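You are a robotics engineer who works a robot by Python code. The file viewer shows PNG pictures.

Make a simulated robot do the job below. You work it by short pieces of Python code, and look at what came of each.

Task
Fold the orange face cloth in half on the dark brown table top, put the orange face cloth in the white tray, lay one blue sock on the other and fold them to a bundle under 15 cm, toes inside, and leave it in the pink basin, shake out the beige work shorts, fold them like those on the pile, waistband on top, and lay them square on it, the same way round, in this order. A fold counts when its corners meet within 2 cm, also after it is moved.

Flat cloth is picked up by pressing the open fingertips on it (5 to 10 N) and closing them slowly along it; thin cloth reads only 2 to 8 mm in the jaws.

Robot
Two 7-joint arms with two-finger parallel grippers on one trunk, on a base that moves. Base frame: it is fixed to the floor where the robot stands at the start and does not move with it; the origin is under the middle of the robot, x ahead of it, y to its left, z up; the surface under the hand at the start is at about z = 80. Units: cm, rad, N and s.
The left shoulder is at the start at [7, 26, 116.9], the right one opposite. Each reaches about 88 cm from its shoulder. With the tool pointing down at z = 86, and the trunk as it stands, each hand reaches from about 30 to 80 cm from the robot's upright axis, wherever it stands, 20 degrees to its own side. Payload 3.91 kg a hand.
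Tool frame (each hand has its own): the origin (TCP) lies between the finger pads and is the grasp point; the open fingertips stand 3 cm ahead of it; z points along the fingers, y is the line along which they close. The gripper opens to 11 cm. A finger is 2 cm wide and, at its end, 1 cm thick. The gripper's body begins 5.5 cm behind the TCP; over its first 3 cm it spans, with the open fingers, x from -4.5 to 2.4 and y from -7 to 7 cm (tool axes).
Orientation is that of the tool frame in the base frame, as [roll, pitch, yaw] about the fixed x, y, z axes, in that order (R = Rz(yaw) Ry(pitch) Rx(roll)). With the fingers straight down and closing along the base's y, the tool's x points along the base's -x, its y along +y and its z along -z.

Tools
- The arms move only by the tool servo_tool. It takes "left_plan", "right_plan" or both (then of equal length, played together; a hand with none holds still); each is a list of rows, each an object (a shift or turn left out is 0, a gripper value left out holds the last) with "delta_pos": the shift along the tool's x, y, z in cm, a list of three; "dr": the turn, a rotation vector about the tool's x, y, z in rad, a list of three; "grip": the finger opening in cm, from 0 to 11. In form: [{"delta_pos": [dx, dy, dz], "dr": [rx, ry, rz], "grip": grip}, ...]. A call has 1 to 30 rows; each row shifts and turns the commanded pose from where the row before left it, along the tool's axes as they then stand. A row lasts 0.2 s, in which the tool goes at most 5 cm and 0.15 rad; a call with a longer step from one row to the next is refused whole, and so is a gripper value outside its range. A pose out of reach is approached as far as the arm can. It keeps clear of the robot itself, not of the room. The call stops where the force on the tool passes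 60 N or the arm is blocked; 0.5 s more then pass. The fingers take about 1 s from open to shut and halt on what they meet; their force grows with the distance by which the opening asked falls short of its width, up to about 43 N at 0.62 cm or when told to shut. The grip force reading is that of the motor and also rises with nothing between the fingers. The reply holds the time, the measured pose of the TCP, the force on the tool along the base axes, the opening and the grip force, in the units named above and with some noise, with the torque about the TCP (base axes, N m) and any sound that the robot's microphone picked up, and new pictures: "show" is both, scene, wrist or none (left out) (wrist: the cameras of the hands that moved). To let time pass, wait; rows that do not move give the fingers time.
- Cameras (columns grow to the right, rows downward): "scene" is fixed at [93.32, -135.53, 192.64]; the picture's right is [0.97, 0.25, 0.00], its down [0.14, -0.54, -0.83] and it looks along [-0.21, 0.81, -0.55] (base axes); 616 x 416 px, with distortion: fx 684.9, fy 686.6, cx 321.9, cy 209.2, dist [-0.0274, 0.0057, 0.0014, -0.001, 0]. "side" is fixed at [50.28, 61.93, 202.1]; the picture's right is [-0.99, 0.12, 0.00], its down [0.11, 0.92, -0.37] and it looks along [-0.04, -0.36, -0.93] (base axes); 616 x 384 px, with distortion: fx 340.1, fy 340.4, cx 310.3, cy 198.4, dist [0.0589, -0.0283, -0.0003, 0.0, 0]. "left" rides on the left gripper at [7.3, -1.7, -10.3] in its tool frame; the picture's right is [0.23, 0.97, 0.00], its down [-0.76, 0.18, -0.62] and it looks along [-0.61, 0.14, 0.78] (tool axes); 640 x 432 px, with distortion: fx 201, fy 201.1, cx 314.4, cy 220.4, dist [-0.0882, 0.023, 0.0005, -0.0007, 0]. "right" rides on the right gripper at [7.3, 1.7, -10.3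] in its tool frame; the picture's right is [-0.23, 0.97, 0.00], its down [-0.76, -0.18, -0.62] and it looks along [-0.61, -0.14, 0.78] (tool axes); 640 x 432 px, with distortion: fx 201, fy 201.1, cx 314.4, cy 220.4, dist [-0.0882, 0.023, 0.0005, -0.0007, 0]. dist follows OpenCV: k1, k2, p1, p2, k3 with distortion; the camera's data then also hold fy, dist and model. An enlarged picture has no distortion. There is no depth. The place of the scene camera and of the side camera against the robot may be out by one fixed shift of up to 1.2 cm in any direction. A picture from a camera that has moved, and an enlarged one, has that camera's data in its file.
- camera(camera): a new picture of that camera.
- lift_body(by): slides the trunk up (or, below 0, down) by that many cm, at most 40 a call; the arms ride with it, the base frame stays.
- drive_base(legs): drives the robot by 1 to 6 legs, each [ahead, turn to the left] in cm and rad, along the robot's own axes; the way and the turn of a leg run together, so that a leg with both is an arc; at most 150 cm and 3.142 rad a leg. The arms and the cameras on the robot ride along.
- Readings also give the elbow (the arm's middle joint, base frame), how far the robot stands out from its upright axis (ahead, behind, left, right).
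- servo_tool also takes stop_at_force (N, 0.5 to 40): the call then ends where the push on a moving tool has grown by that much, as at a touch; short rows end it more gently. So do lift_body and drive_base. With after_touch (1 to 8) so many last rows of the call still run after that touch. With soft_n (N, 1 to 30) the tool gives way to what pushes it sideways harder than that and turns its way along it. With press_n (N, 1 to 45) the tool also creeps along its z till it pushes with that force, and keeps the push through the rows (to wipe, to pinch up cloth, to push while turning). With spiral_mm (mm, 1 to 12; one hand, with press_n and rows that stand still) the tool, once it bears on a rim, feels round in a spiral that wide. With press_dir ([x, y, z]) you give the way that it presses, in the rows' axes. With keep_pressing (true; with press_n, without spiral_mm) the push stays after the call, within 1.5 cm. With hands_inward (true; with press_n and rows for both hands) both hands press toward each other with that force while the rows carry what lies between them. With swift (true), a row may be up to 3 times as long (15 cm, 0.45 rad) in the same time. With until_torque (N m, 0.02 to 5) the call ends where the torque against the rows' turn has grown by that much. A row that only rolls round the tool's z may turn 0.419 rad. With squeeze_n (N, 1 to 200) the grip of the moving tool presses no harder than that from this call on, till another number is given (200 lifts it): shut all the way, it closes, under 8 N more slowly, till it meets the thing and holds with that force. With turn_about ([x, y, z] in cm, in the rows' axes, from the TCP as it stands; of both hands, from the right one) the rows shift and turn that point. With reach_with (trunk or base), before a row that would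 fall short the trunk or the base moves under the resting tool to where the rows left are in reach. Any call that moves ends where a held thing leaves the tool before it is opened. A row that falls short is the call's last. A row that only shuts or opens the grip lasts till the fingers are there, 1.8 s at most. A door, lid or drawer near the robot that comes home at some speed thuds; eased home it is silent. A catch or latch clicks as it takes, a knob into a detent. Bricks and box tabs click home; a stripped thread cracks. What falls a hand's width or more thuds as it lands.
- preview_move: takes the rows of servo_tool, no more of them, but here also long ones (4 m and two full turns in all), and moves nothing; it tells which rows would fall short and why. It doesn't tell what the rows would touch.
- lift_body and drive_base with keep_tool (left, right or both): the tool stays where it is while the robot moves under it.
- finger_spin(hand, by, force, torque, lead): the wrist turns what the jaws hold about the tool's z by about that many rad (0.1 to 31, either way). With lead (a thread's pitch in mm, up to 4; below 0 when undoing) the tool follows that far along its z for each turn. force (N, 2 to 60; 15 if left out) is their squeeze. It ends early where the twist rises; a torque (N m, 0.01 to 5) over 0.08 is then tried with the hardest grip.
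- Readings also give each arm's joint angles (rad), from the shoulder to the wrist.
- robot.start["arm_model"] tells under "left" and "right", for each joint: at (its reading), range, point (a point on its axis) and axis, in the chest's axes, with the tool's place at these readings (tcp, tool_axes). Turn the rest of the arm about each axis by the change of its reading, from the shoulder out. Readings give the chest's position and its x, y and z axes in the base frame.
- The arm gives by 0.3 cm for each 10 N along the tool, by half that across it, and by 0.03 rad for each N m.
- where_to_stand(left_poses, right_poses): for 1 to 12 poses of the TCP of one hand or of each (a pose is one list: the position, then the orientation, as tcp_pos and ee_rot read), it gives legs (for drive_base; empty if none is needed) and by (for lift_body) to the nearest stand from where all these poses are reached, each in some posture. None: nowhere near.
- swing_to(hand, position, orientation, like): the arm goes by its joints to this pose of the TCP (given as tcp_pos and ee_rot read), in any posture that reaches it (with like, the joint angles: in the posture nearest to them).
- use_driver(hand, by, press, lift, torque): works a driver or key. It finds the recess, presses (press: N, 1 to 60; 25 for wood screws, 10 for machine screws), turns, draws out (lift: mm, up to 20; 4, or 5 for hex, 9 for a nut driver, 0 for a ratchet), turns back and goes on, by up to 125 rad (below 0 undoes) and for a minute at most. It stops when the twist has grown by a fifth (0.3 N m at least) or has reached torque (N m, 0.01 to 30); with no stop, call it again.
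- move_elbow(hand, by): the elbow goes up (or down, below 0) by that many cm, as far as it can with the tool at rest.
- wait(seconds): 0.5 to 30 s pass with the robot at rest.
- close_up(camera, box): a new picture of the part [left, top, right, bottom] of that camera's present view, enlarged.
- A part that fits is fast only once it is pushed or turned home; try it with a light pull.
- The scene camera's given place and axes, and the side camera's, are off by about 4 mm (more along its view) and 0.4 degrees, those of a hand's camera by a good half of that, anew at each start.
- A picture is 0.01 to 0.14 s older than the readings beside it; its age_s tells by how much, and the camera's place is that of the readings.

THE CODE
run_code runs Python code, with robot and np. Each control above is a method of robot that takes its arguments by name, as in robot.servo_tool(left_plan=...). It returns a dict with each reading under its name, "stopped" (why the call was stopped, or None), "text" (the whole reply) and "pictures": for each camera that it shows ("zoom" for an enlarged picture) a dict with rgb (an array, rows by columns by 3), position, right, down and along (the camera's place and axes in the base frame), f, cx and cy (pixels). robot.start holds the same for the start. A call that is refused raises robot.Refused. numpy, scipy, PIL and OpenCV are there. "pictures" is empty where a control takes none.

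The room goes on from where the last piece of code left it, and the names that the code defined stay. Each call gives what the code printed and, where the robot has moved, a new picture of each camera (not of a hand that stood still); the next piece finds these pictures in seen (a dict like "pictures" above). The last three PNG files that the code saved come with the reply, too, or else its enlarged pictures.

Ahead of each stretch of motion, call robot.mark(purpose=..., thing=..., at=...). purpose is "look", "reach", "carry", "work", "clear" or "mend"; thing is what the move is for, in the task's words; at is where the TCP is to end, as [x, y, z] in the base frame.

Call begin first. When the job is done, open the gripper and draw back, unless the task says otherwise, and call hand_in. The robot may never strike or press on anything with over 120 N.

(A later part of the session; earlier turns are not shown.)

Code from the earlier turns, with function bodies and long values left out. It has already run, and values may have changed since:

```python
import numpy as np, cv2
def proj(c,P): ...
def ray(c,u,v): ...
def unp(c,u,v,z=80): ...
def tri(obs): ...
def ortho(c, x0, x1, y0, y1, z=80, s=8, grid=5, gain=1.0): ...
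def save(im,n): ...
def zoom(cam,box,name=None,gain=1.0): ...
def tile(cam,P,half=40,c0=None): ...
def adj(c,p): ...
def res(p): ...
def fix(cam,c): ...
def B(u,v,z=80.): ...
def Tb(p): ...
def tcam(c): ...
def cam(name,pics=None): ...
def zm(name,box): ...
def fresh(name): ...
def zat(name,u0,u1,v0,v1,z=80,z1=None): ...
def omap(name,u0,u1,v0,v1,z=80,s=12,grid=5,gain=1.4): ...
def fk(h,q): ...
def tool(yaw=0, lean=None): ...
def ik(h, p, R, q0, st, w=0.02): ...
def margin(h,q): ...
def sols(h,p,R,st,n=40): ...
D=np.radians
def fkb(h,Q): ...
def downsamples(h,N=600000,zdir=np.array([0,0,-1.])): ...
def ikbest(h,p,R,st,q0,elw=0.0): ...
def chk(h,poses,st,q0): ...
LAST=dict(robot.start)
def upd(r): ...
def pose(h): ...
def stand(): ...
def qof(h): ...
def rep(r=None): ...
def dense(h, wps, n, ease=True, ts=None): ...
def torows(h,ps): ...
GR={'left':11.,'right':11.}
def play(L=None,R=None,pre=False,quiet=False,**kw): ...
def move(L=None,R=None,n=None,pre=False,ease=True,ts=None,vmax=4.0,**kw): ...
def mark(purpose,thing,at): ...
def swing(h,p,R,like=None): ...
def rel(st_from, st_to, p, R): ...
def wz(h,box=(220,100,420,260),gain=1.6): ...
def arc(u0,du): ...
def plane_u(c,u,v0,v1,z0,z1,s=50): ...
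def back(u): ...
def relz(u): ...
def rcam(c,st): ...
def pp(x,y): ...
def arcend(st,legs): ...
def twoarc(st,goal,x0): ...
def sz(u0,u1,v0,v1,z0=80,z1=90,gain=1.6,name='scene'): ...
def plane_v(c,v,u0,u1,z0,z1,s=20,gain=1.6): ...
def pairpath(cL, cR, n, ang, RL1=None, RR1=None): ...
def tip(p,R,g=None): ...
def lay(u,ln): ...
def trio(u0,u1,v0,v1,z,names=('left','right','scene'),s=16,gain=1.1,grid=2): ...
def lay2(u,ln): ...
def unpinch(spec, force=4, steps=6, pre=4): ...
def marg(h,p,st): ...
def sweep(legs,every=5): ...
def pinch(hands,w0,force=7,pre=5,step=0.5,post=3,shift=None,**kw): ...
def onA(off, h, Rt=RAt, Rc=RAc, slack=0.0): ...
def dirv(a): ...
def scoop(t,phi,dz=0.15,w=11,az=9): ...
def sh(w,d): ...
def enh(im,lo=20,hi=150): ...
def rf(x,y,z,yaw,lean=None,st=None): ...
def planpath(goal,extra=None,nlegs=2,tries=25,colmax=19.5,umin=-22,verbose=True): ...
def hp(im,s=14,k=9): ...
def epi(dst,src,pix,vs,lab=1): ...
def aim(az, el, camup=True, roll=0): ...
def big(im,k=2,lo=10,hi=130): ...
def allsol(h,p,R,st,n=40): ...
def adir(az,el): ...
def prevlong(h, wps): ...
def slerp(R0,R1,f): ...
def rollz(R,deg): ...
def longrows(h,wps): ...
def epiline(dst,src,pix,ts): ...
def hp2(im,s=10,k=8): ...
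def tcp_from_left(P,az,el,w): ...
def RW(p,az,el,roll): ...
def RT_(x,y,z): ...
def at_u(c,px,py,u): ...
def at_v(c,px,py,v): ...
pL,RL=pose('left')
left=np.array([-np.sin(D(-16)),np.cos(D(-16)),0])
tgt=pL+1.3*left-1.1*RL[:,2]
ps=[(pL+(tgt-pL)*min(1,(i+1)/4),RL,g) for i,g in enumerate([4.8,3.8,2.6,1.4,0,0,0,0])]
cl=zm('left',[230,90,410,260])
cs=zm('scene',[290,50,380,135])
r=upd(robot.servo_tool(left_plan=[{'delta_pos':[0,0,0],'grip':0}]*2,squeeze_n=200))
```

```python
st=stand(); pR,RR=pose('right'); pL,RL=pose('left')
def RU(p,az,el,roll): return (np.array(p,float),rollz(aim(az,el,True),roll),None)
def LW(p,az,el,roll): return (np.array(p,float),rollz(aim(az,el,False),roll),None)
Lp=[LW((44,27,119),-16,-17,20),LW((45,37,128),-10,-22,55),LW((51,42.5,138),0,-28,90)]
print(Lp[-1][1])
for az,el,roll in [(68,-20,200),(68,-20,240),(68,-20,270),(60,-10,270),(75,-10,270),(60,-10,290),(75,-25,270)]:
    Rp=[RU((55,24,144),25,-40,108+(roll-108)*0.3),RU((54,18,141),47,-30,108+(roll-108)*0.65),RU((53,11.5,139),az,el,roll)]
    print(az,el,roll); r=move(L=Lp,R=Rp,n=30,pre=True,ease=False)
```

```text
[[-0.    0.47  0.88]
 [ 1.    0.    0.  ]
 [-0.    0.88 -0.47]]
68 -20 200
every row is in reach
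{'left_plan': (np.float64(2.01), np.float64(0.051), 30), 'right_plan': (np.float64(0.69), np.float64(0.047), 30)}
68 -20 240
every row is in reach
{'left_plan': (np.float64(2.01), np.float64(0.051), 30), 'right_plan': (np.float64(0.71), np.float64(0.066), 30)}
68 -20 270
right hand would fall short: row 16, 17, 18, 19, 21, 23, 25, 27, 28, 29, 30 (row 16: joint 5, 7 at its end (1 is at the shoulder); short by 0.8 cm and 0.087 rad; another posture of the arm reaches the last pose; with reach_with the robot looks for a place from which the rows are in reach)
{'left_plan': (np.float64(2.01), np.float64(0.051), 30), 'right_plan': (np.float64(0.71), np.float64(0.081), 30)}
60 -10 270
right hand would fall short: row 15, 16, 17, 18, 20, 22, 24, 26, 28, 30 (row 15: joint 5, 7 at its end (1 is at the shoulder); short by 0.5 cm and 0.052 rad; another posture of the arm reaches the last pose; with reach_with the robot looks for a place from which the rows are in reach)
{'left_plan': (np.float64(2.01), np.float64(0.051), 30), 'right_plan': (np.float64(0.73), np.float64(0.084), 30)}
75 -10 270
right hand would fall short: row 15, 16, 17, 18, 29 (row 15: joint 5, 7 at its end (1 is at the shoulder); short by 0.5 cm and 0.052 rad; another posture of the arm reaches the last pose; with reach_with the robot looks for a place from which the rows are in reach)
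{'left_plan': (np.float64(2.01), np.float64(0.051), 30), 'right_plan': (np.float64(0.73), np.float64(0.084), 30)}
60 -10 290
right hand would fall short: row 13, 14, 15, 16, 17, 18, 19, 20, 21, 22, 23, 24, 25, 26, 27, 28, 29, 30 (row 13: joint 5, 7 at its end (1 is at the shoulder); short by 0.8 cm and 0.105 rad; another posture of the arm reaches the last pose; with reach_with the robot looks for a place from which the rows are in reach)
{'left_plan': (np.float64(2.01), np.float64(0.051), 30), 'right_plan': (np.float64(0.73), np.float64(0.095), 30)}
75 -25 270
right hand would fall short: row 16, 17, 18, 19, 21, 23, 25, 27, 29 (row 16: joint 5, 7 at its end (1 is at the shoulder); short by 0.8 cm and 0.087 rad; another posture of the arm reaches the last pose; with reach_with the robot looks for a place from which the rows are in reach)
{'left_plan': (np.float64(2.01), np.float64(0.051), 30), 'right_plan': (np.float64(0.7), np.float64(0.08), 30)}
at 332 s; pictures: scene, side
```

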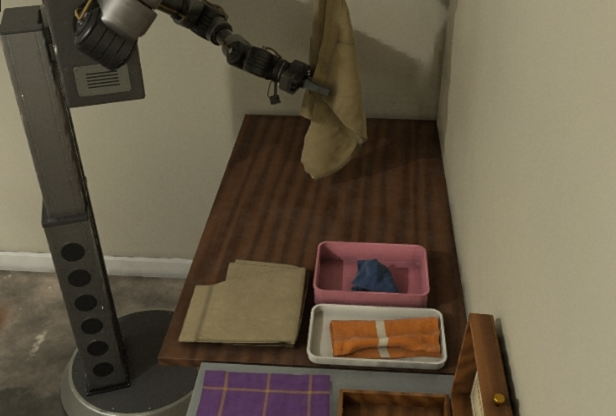

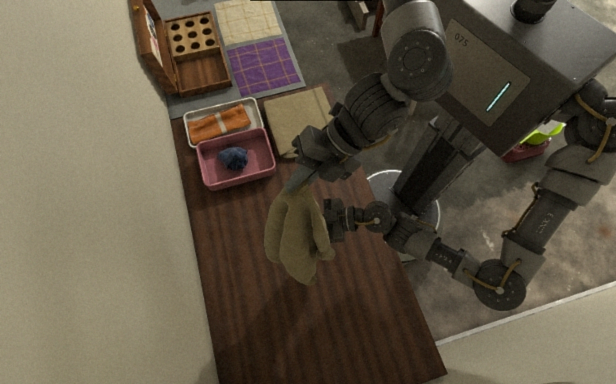

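```python
def elbmax(h,p,R,st):
    c,s=np.cos(st[2]),np.sin(st[2]); sy=26.04 if h=='left' else -26.04
    S=np.array([st[0]+c*6.98-s*sy, st[1]+s*6.98+c*sy, st[3]])
    Wp=np.array(p)-19*R[:,2]
    L1,L2=37.9,30.5
    d=np.linalg.norm(Wp-S); ax=(Wp-S)/d
    a=(L1**2-L2**2+d**2)/(2*d); rr=np.sqrt(max(L1**2-a*a,0))
    return round(S[1]+a*ax[1]+rr*np.sqrt(1-ax[1]**2),1), round(d,1)
print(elbmax('left',pL,RL,st))
Lp=[LW((47,26,120),-16,-17,20),LW((50,33,129),-13,-22,55),LW((58,38,138),-5,-28,90)]
for w in Lp: print(elbmax('left',w[0],w[1],st))
for az,el,roll in [(68,-15,270),(75,-10,270),(70,-20,260),(70,-10,280)]:
    Rp=[RU((58,23,144),32,-38,108+(roll-108)*0.17),RU((59.5,15,141),56,-25,108+(roll-108)*0.52),RU((59,7.5,139),az,el,roll)]
    print(az,el,roll); r=move(L=Lp,R=Rp,n=30,pre=True,ease=False)
```

```text
(np.float64(54.7), np.float64(48.6))
(np.float64(58.6), np.float64(39.9))
(np.float64(62.1), np.float64(40.2))
(np.float64(59.9), np.float64(48.7))
68 -15 270
right hand would fall short: row 30 (row 30: joint 5, 7 at its end (1 is at the shoulder); short by 0.4 cm and 0.087 rad; another posture of the arm reaches the last pose; with reach_with the robot looks for a place from which the rows are in reach)
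{'left_plan': (np.float64(1.65), np.float64(0.051), 30), 'right_plan': (np.float64(1.31), np.float64(0.086), 30)}
75 -10 270
every row is in reach
{'left_plan': (np.float64(1.65), np.float64(0.051), 30), 'right_plan': (np.float64(1.31), np.float64(0.086), 30)}
70 -20 260
every row is in reach
{'left_plan': (np.float64(1.65), np.float64(0.051), 30), 'right_plan': (np.float64(1.26), np.float64(0.08), 30)}
70 -10 280
right hand would fall short: row 29, 30 (row 29: joint 5, 7 at its end (1 is at the shoulder); short by 0.3 cm and 0.07 rad; another posture of the arm reaches the last pose; with reach_with the robot looks for a place from which the rows are in reach)
{'left_plan': (np.float64(1.65), np.float64(0.051), 30), 'right_plan': (np.float64(1.34), np.float64(0.091), 30)}
at 332 s; pictures: scene, side
```

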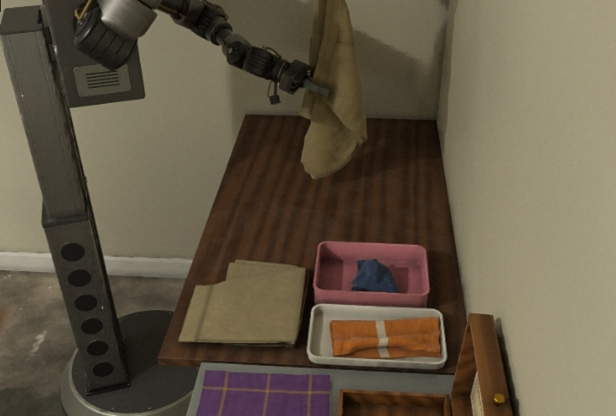

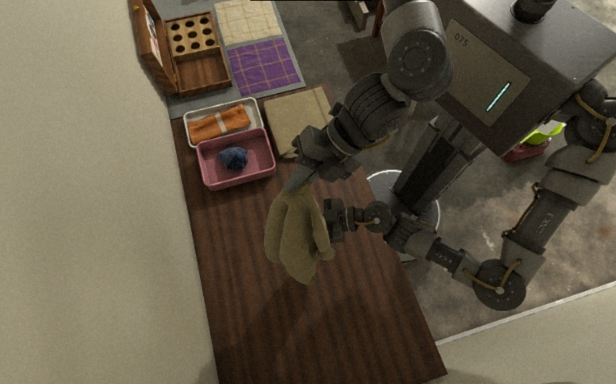

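```python
az,el,roll=72,-12,262
Rp=[RU((58,23,144),32,-38,108+(roll-108)*0.17),RU((59.5,15.5,141),56,-25,108+(roll-108)*0.52),RU((59,8.5,139),az,el,roll)]
r=move(L=Lp,R=Rp,n=30,pre=True)
if 'every row' in r['text']:
    mark('work','beige work shorts (spread by the waistband)',(58,38,138))
    r=move(L=Lp,R=Rp,n=30)
cs=zm('scene',[230,0,450,230]); big(cs['rgb'],2,10,130).save('a.png')
c3=zm('side',[170,80,420,330]); big(c3['rgb'],2,20,150).save('c.png')
```

```text
every row is in reach
{'left_plan': (np.float64(1.72), np.float64(0.055), 30), 'right_plan': (np.float64(1.34), np.float64(0.088), 30)}
left joints allow a turn about the tool's z of: [4.014, -2.618] | right joints allow a turn about the tool's z of: [0.0, -6.109]
L [ 58.1   37.88 138.14] z [ 0.88 -0.08 -0.48] yaw -96 open 0.39 gf 8.0 F [-0.17 -0.88 -0.8 ] q [ 1.85  0.49 -1.68  1.73 -0.76 -0.49  0.65] el [ 19.11  58.08 151.9 ]
R [ 58.96   8.45 138.97] z [ 0.3   0.93 -0.21] yaw 15 open 0.33 gf 43.0 F [ 0.57  0.3  -0.1 ] q [ 1.3   1.03 -1.09  2.04 -0.49 -0.1   3.01] el [ 43.62 -37.67 138.1 ]
stand -3.6 5.0 21.3 z 142.5 t 338.6
at 340 s; pictures: scene, right, left, side, a.png, c.png
```

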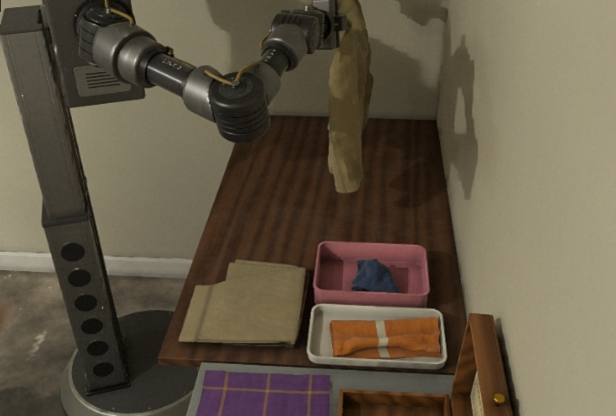

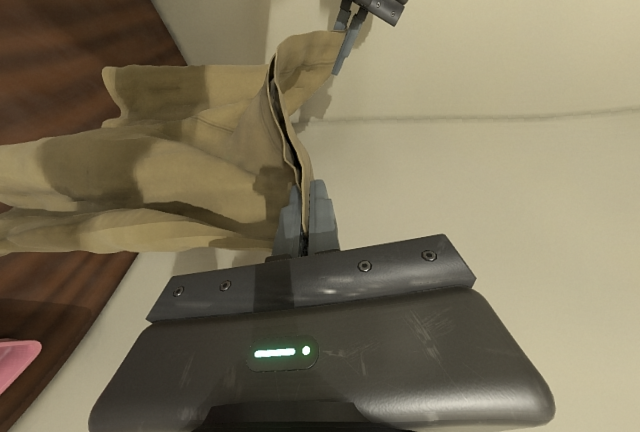

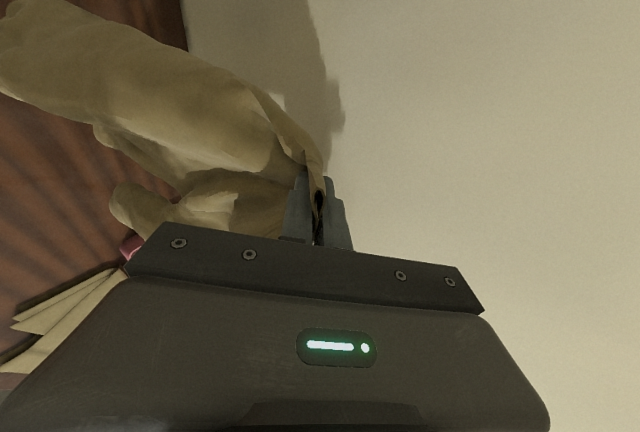

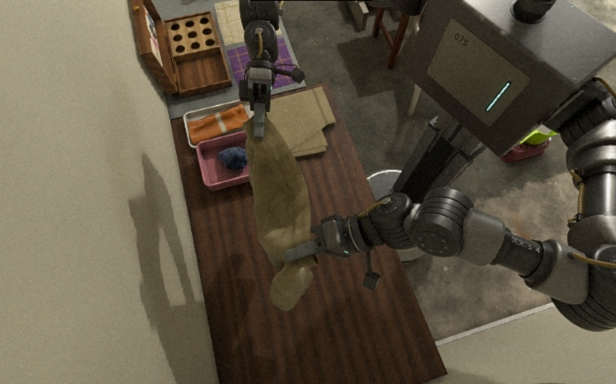

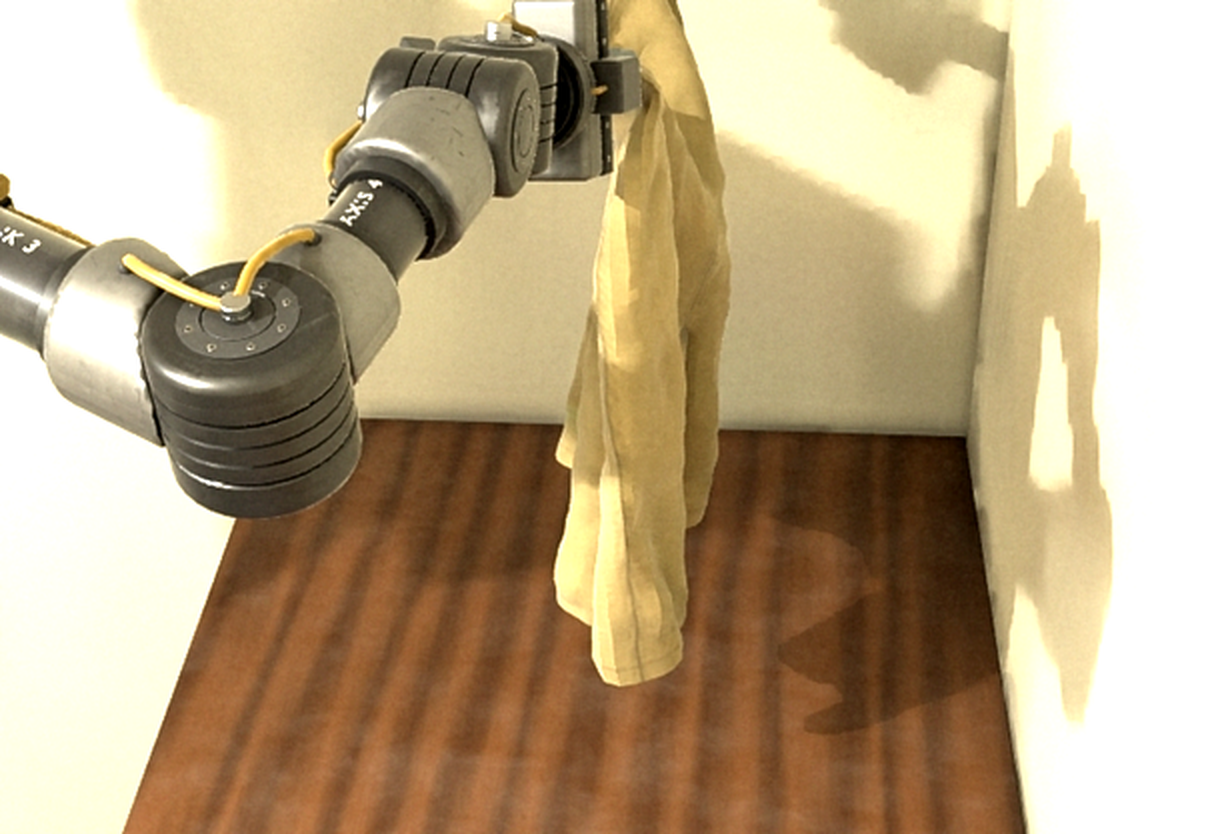

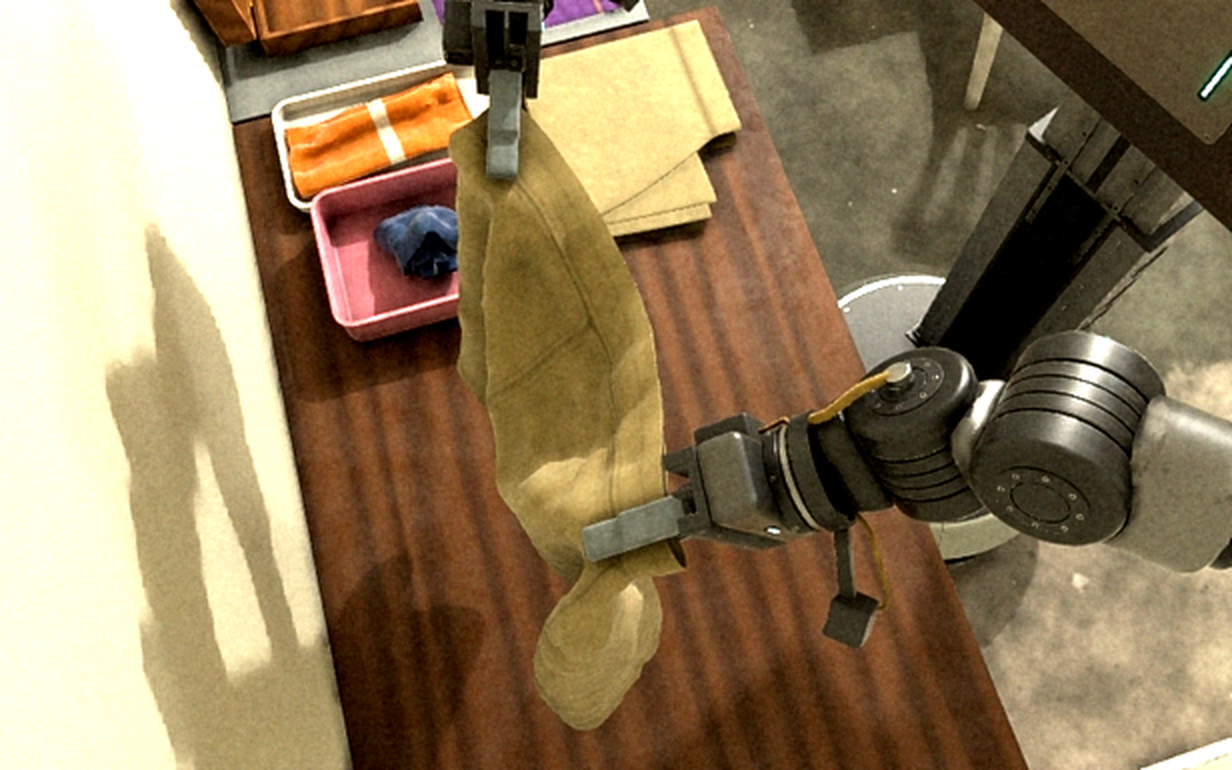

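```python
pR,RR=pose('right'); pL,RL=pose('left')
Rp=[(pR+np.array([0.5,-1.5,0]),None,None)]; Lp=[(pL+np.array([0,1.7,0]),rollz(aim(3,-28,False),90),None)]
r=move(L=Lp,R=Rp,n=6,pre=True)
if 'every row' in r['text']:
    r=move(L=Lp,R=Rp,n=6)
c3=zm('side',[200,90,380,330]); big(c3['rgb'],2,20,150).save('c.png')
cr=fresh('right'); big(cr['rgb'][:300,:450],3,10,170).save('a.png')
cl=fresh('left'); big(cl['rgb'][:300,:450],3,10,170).save('b.png')
```

```text
every row is in reach
{'left_plan': (np.float64(0.42), np.float64(0.036), 6), 'right_plan': (np.float64(0.4), np.float64(0.0), 6)}
left joints allow a turn about the tool's z of: [4.189, -2.443] | right joints allow a turn about the tool's z of: [0.0, -5.934]
L [ 58.14  39.56 138.13] z [ 0.89  0.05 -0.46] yaw -87 open 0.39 gf 7.7 F [-0.08 -1.51 -0.5 ] q [ 1.88  0.47 -1.7   1.73 -0.84 -0.6   0.81] el [ 19.67  57.26 152.71]
R [ 59.48   6.96 139.03] z [ 0.3   0.93 -0.21] yaw 16 open 0.33 gf 43.5 F [ 1.15  0.7  -0.3 ] q [ 1.3   1.06 -1.08  2.03 -0.49 -0.06  3.  ] el [ 42.88 -38.85 138.2 ]
stand -3.6 5.0 21.3 z 142.4 t 346.1
at 348 s; pictures: scene, right, left, side, c.png, a.png, b.png
```

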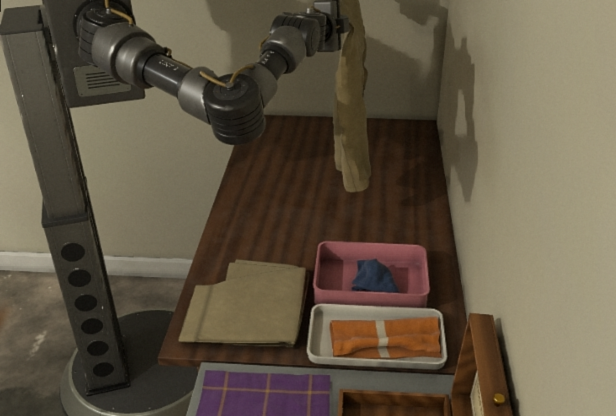

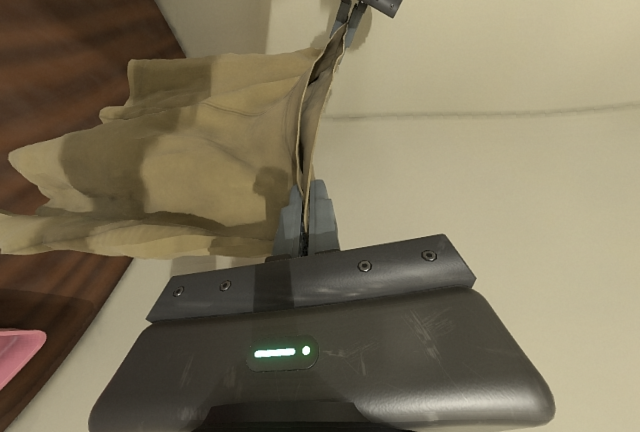

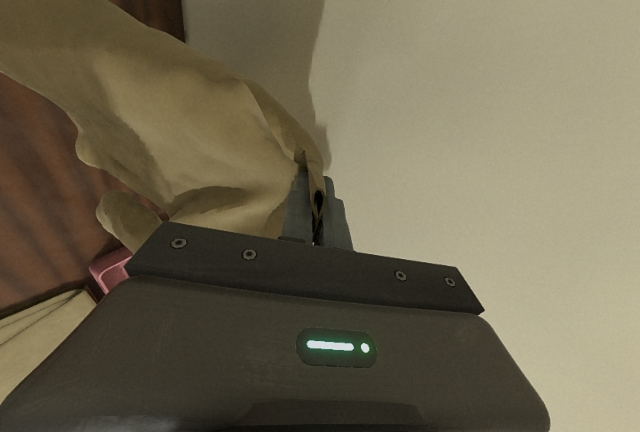

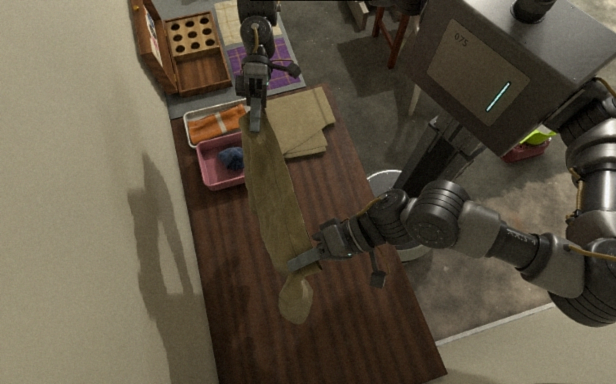

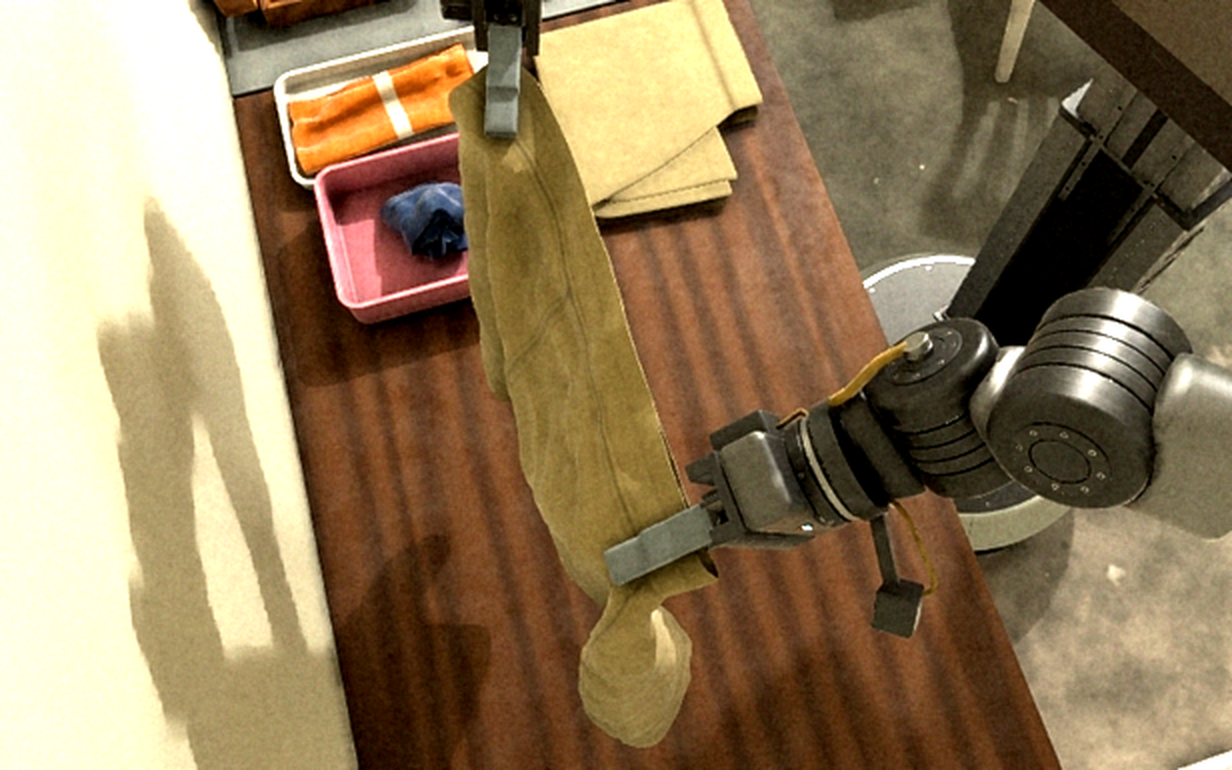

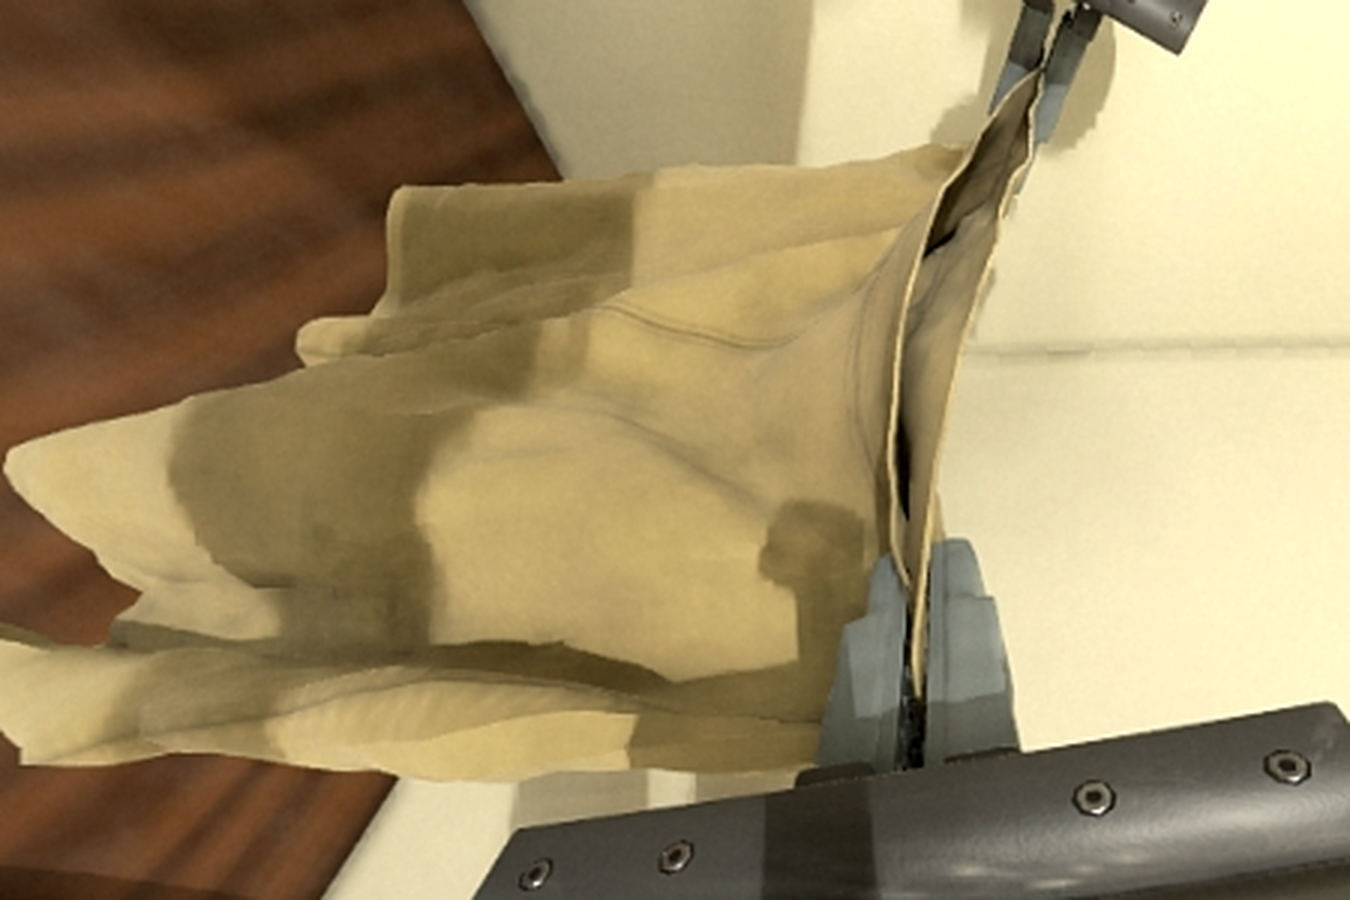

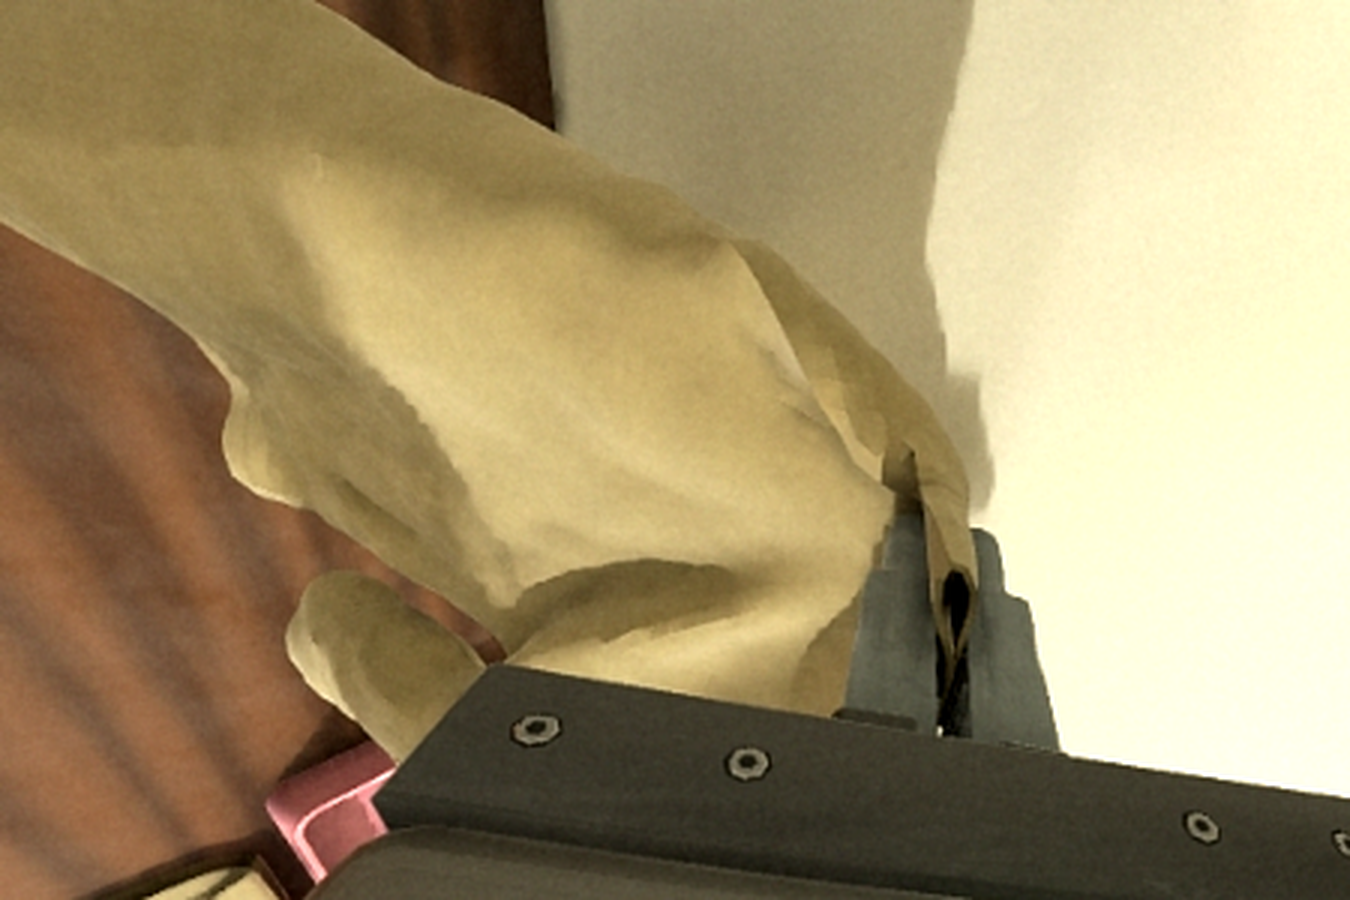

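```python
pR,RR=pose('right'); pL,RL=pose('left')
RR2=rollz(RR,-14)
dv=np.array([5.5,0,12.5]); sl=np.array([0,0.3,0])
Ls=[(pL-sl,RL,None)];Rs=[(pR+sl,rollz(RR,-7),None)]
for k in range(3):
    Ls+=[(pL-sl+dv,RL,None)]*2+[(pL-sl,RL,None)]*2
    Rs+=[(pR+sl+dv,RR2,None)]*2+[(pR+sl,RR2,None)]*2
r=play(L=Ls,R=Rs,pre=True)
if 'every row' in r['text']:
    mark('work','beige work shorts (shake out)',pL)
    r=play(L=Ls,R=Rs,swift=True); print(r['stopped'])
cs=zm('scene',[230,0,450,230]); big(cs['rgb'],2,10,130).save('a.png')
```

```text
every row is in reach
{'left_plan': (np.float64(13.66), np.float64(0.0), 13), 'right_plan': (np.float64(13.66), np.float64(0.122), 13)}
left joints allow a turn about the tool's z of: [4.189, -2.618] | right joints allow a turn about the tool's z of: [0.175, -5.76]
L [ 58.1   39.24 138.24] z [ 0.88  0.05 -0.46] yaw -87 open 0.39 gf 7.7 F [ 0.09 -1.14 -0.4 ] q [ 1.79  0.47 -1.56  1.72 -0.94 -0.64  0.76] el [ 20.23  57.56 150.2 ]
R [ 59.43   7.18 139.03] z [ 0.3   0.93 -0.21] yaw 45 open 0.33 gf 42.9 F [ 1.04  0.11 -0.4 ] q [ 1.29  1.05 -1.08  2.03 -0.49 -0.07  2.76] el [ 43.04 -38.58 138.2 ]
stand -3.6 5.0 21.3 z 142.5 t 354.1
None
at 355 s; pictures: scene, right, side, a.png
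```

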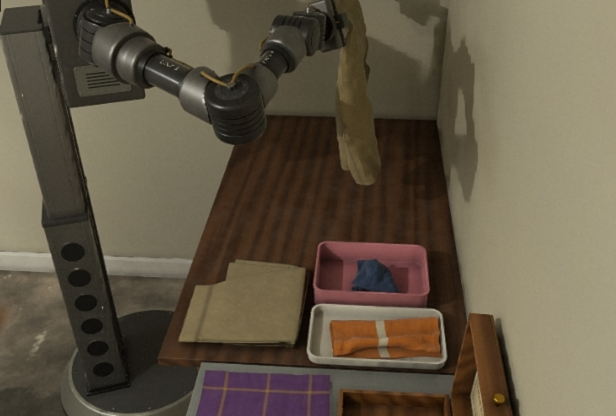

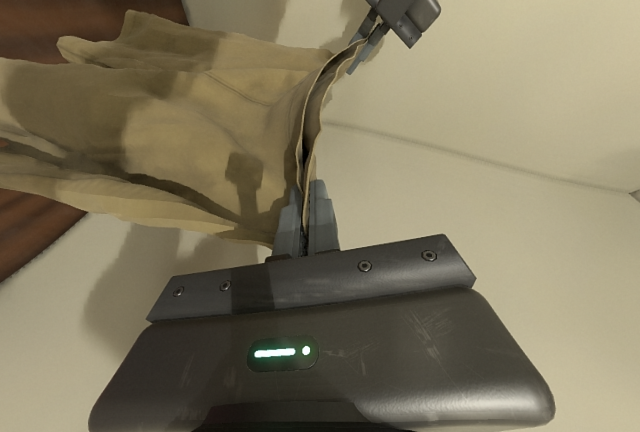

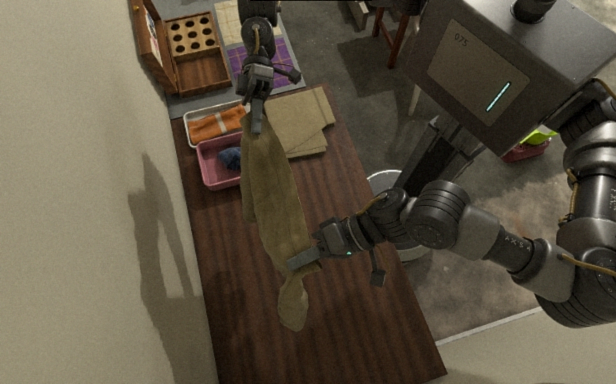

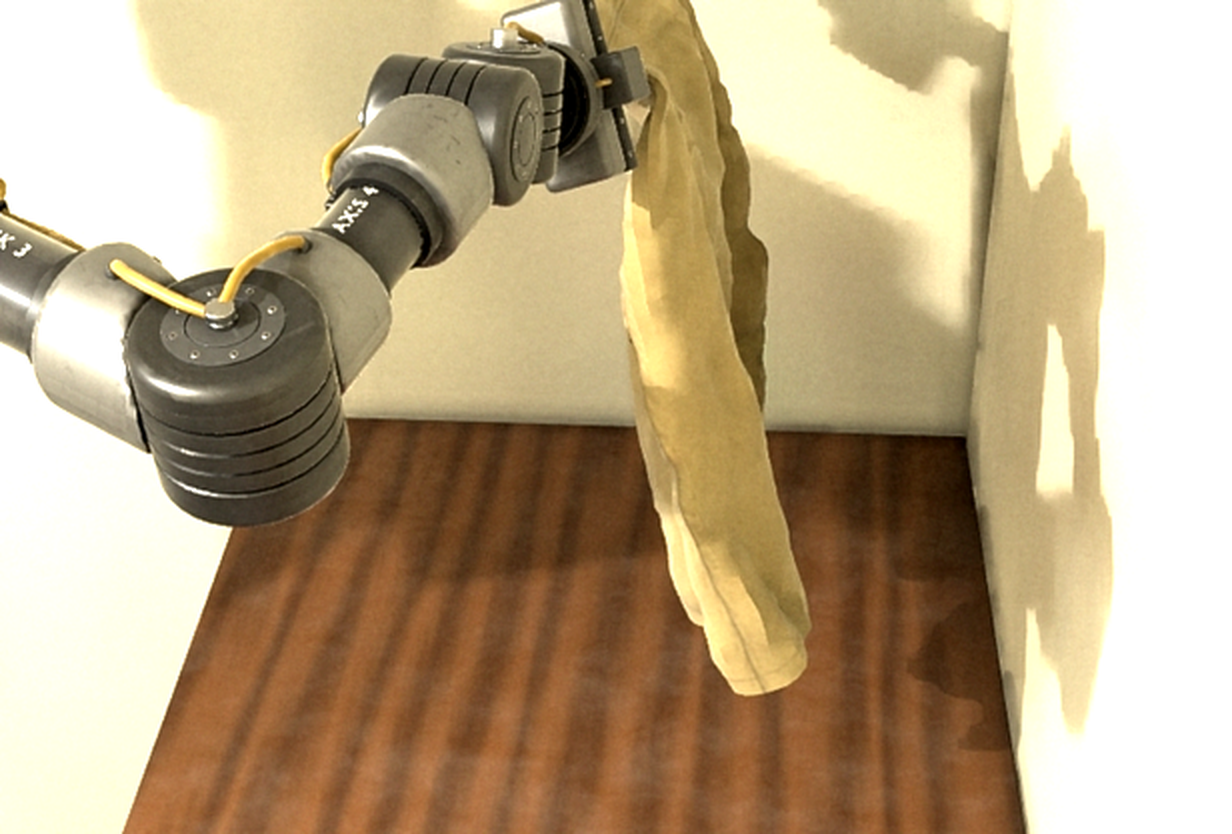

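```python
st=stand(); pR,RR=pose('right'); pL,RL=pose('left')
def pairw(u,z,vL=44.0,azR=70,elR=-15,rollR=252,elL=-28,azL=2,gap=29.4,dz=0.0):
    RLw=rollz(aim(azL,elL,False),90); RRw=rollz(aim(azR,elR,True),rollR)
    tl=np.array([u,vL,z])             # left fingertip (5.7 cm in from the band edge)
    tr=np.array([u-2.2*np.cos(D(elL)),vL-gap,z+2.2*np.sin(D(-elL))*0.6+dz])   # right fingertip (3.5 cm in)
    return (tl-3*RLw[:,2],RLw,None),(tr-3*RRw[:,2],RRw,None)
print(pL+3*RL[:,2],pR+3*RR[:,2])
path=[pairw(74,131,elL=-25),pairw(75,128.5,elL=-25),pairw(69,124.5,elL=-26),pairw(61,117.5,azR=68,elR=-17),pairw(50,106.5,azR=64,elR=-20,rollR=255),pairw(39,96,azR=60,elR=-23,rollR=258),pairw(30,87,azR=56,elR=-26,rollR=262),pairw(24.7,82.2,azR=54,elR=-28,rollR=265)]
r=robot.preview_move(left_plan=longrows('left',[(a[0],a[1]) for a,b in path]),right_plan=longrows('right',[(b[0],b[1]) for a,b in path])); print(r['text'])
ql,qr=qof('left'),qof('right')
for a,b in path:
    ql,e1,el1=ikbest('left',a[0],a[1],st,ql); qr,e2,el2=ikbest('right',b[0],b[1],st,qr)
    print(a[0].round(1),ql,round(e1,1),el1.round(0),elbmax('left',a[0],a[1],st),'|',qr,round(e2,1),el2.round(0))
```

```text
[ 60.75  39.39 136.85] [ 60.35   9.97 138.41]
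every row is in reach
[ 71.3  43.9 132.3] [ 1.63  0.28 -1.65  1.08 -0.48 -0.37  0.28] 0.0 [ 25.  52. 144.] (np.float64(52.7), np.float64(61.8)) | [ 1.1   0.7  -0.76  1.49 -0.75  0.01  2.42] 0.0 [ 47. -28. 131.]
[ 72.3  43.9 129.8] [ 1.56  0.26 -1.61  1.   -0.44 -0.36  0.2 ] 0.0 [ 26.  51. 142.] (np.float64(51.4), np.float64(62.9)) | [ 1.06  0.67 -0.73  1.42 -0.75  0.03  2.34] 0.0 [ 46. -27. 129.]
[ 66.3  43.9 125.8] [ 1.49  0.42 -1.59  1.34 -0.43 -0.54  0.22] 0.0 [ 22.  56. 140.] (np.float64(56.4), np.float64(57.6)) | [ 0.85  0.69 -0.63  1.67 -0.72 -0.11  2.35] 0.0 [ 43. -29. 124.]
[ 58.4  43.9 118.9] [ 1.36  0.58 -1.61  1.64 -0.34 -0.71  0.18] 0.0 [ 17.  61. 135.] (np.float64(60.3), np.float64(51.6)) | [ 0.57  0.68 -0.56  1.92 -0.64 -0.31  2.29] 0.0 [ 38. -31. 118.]
[ 47.4  43.9 107.9] [ 1.04  0.75 -1.69  1.85  0.17 -0.81 -0.23] 0.0 [  9.  63. 127.] (np.float64(62.9), np.float64(46.6)) | [ 0.13  0.54 -0.51  2.08 -0.42 -0.51  1.98] 0.0 [ 25. -31. 110.]
[36.4 43.9 97.4] [ 0.64  0.81 -1.67  1.85  0.62 -0.64 -0.65] 0.0 [ -0.  61. 120.] (np.float64(63.1), np.float64(46.1)) | [-0.18  0.42 -0.68  2.02  0.   -0.44  1.57] 0.0 [ 13. -31. 107.]
[27.4 43.9 88.4] [ 0.27  0.8  -1.51  1.69  0.74 -0.36 -0.78] 0.0 [ -8.  58. 115.] (np.float64(61.4), np.float64(49.6)) | [-0.29  0.34 -0.92  1.8   0.35 -0.24  1.48] 0.0 [  8. -30. 107.]
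[22.1 43.9 83.6] [ 0.05  0.75 -1.33  1.56  0.72 -0.16 -0.83] 0.0 [-13.  55. 113.] (np.float64(59.7), np.float64(52.6)) | [-0.3   0.29 -1.09  1.62  0.54 -0.13  1.55] 0.0 [  7. -28. 107.]
at 359 s; pictures: scene, side
```

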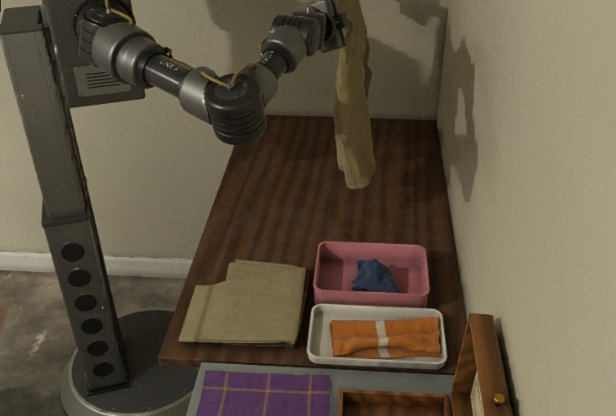

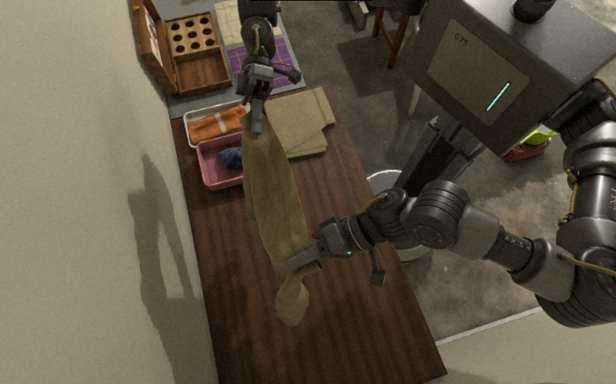

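```python
a,b=pairw(75,131.5,elL=-25)
mark('carry','beige work shorts (lay flat on the table)',(22,44,83.6))
r=move(L=[a],R=[b],n=16)
r=upd(robot.wait(seconds=2))
cs=zm('scene',[290,10,470,210]); big(cs['rgb'],2,10,130).save('a.png')
cr=fresh('right'); big(cr['rgb'][:300,:450],3,10,170).save('b.png')
```

```text
left joints allow a turn about the tool's z of: [4.014, -5.061] | right joints allow a turn about the tool's z of: [0.873, -6.109]
L [ 72.2   43.91 132.75] z [ 0.9   0.03 -0.43] yaw -88 open 0.39 gf 8.0 F [-0.18 -0.98 -0.4 ] q [ 1.64  0.25 -1.65  1.01 -0.49 -0.34  0.27] el [ 25.9   51.41 144.8 ]
R [ 72.04  11.99 132.83] z [ 0.33  0.91 -0.25] yaw 32 open 0.33 gf 42.5 F [0.98 0.33 0.  ] q [ 1.3   0.79 -1.16  1.48 -0.49  0.11  2.57] el [ 47.47 -29.64 135.9 ]
stand -3.6 5.0 21.3 z 142.5 t 363.3
at 367 s; pictures: scene, right, left, side, a.png, b.png
```

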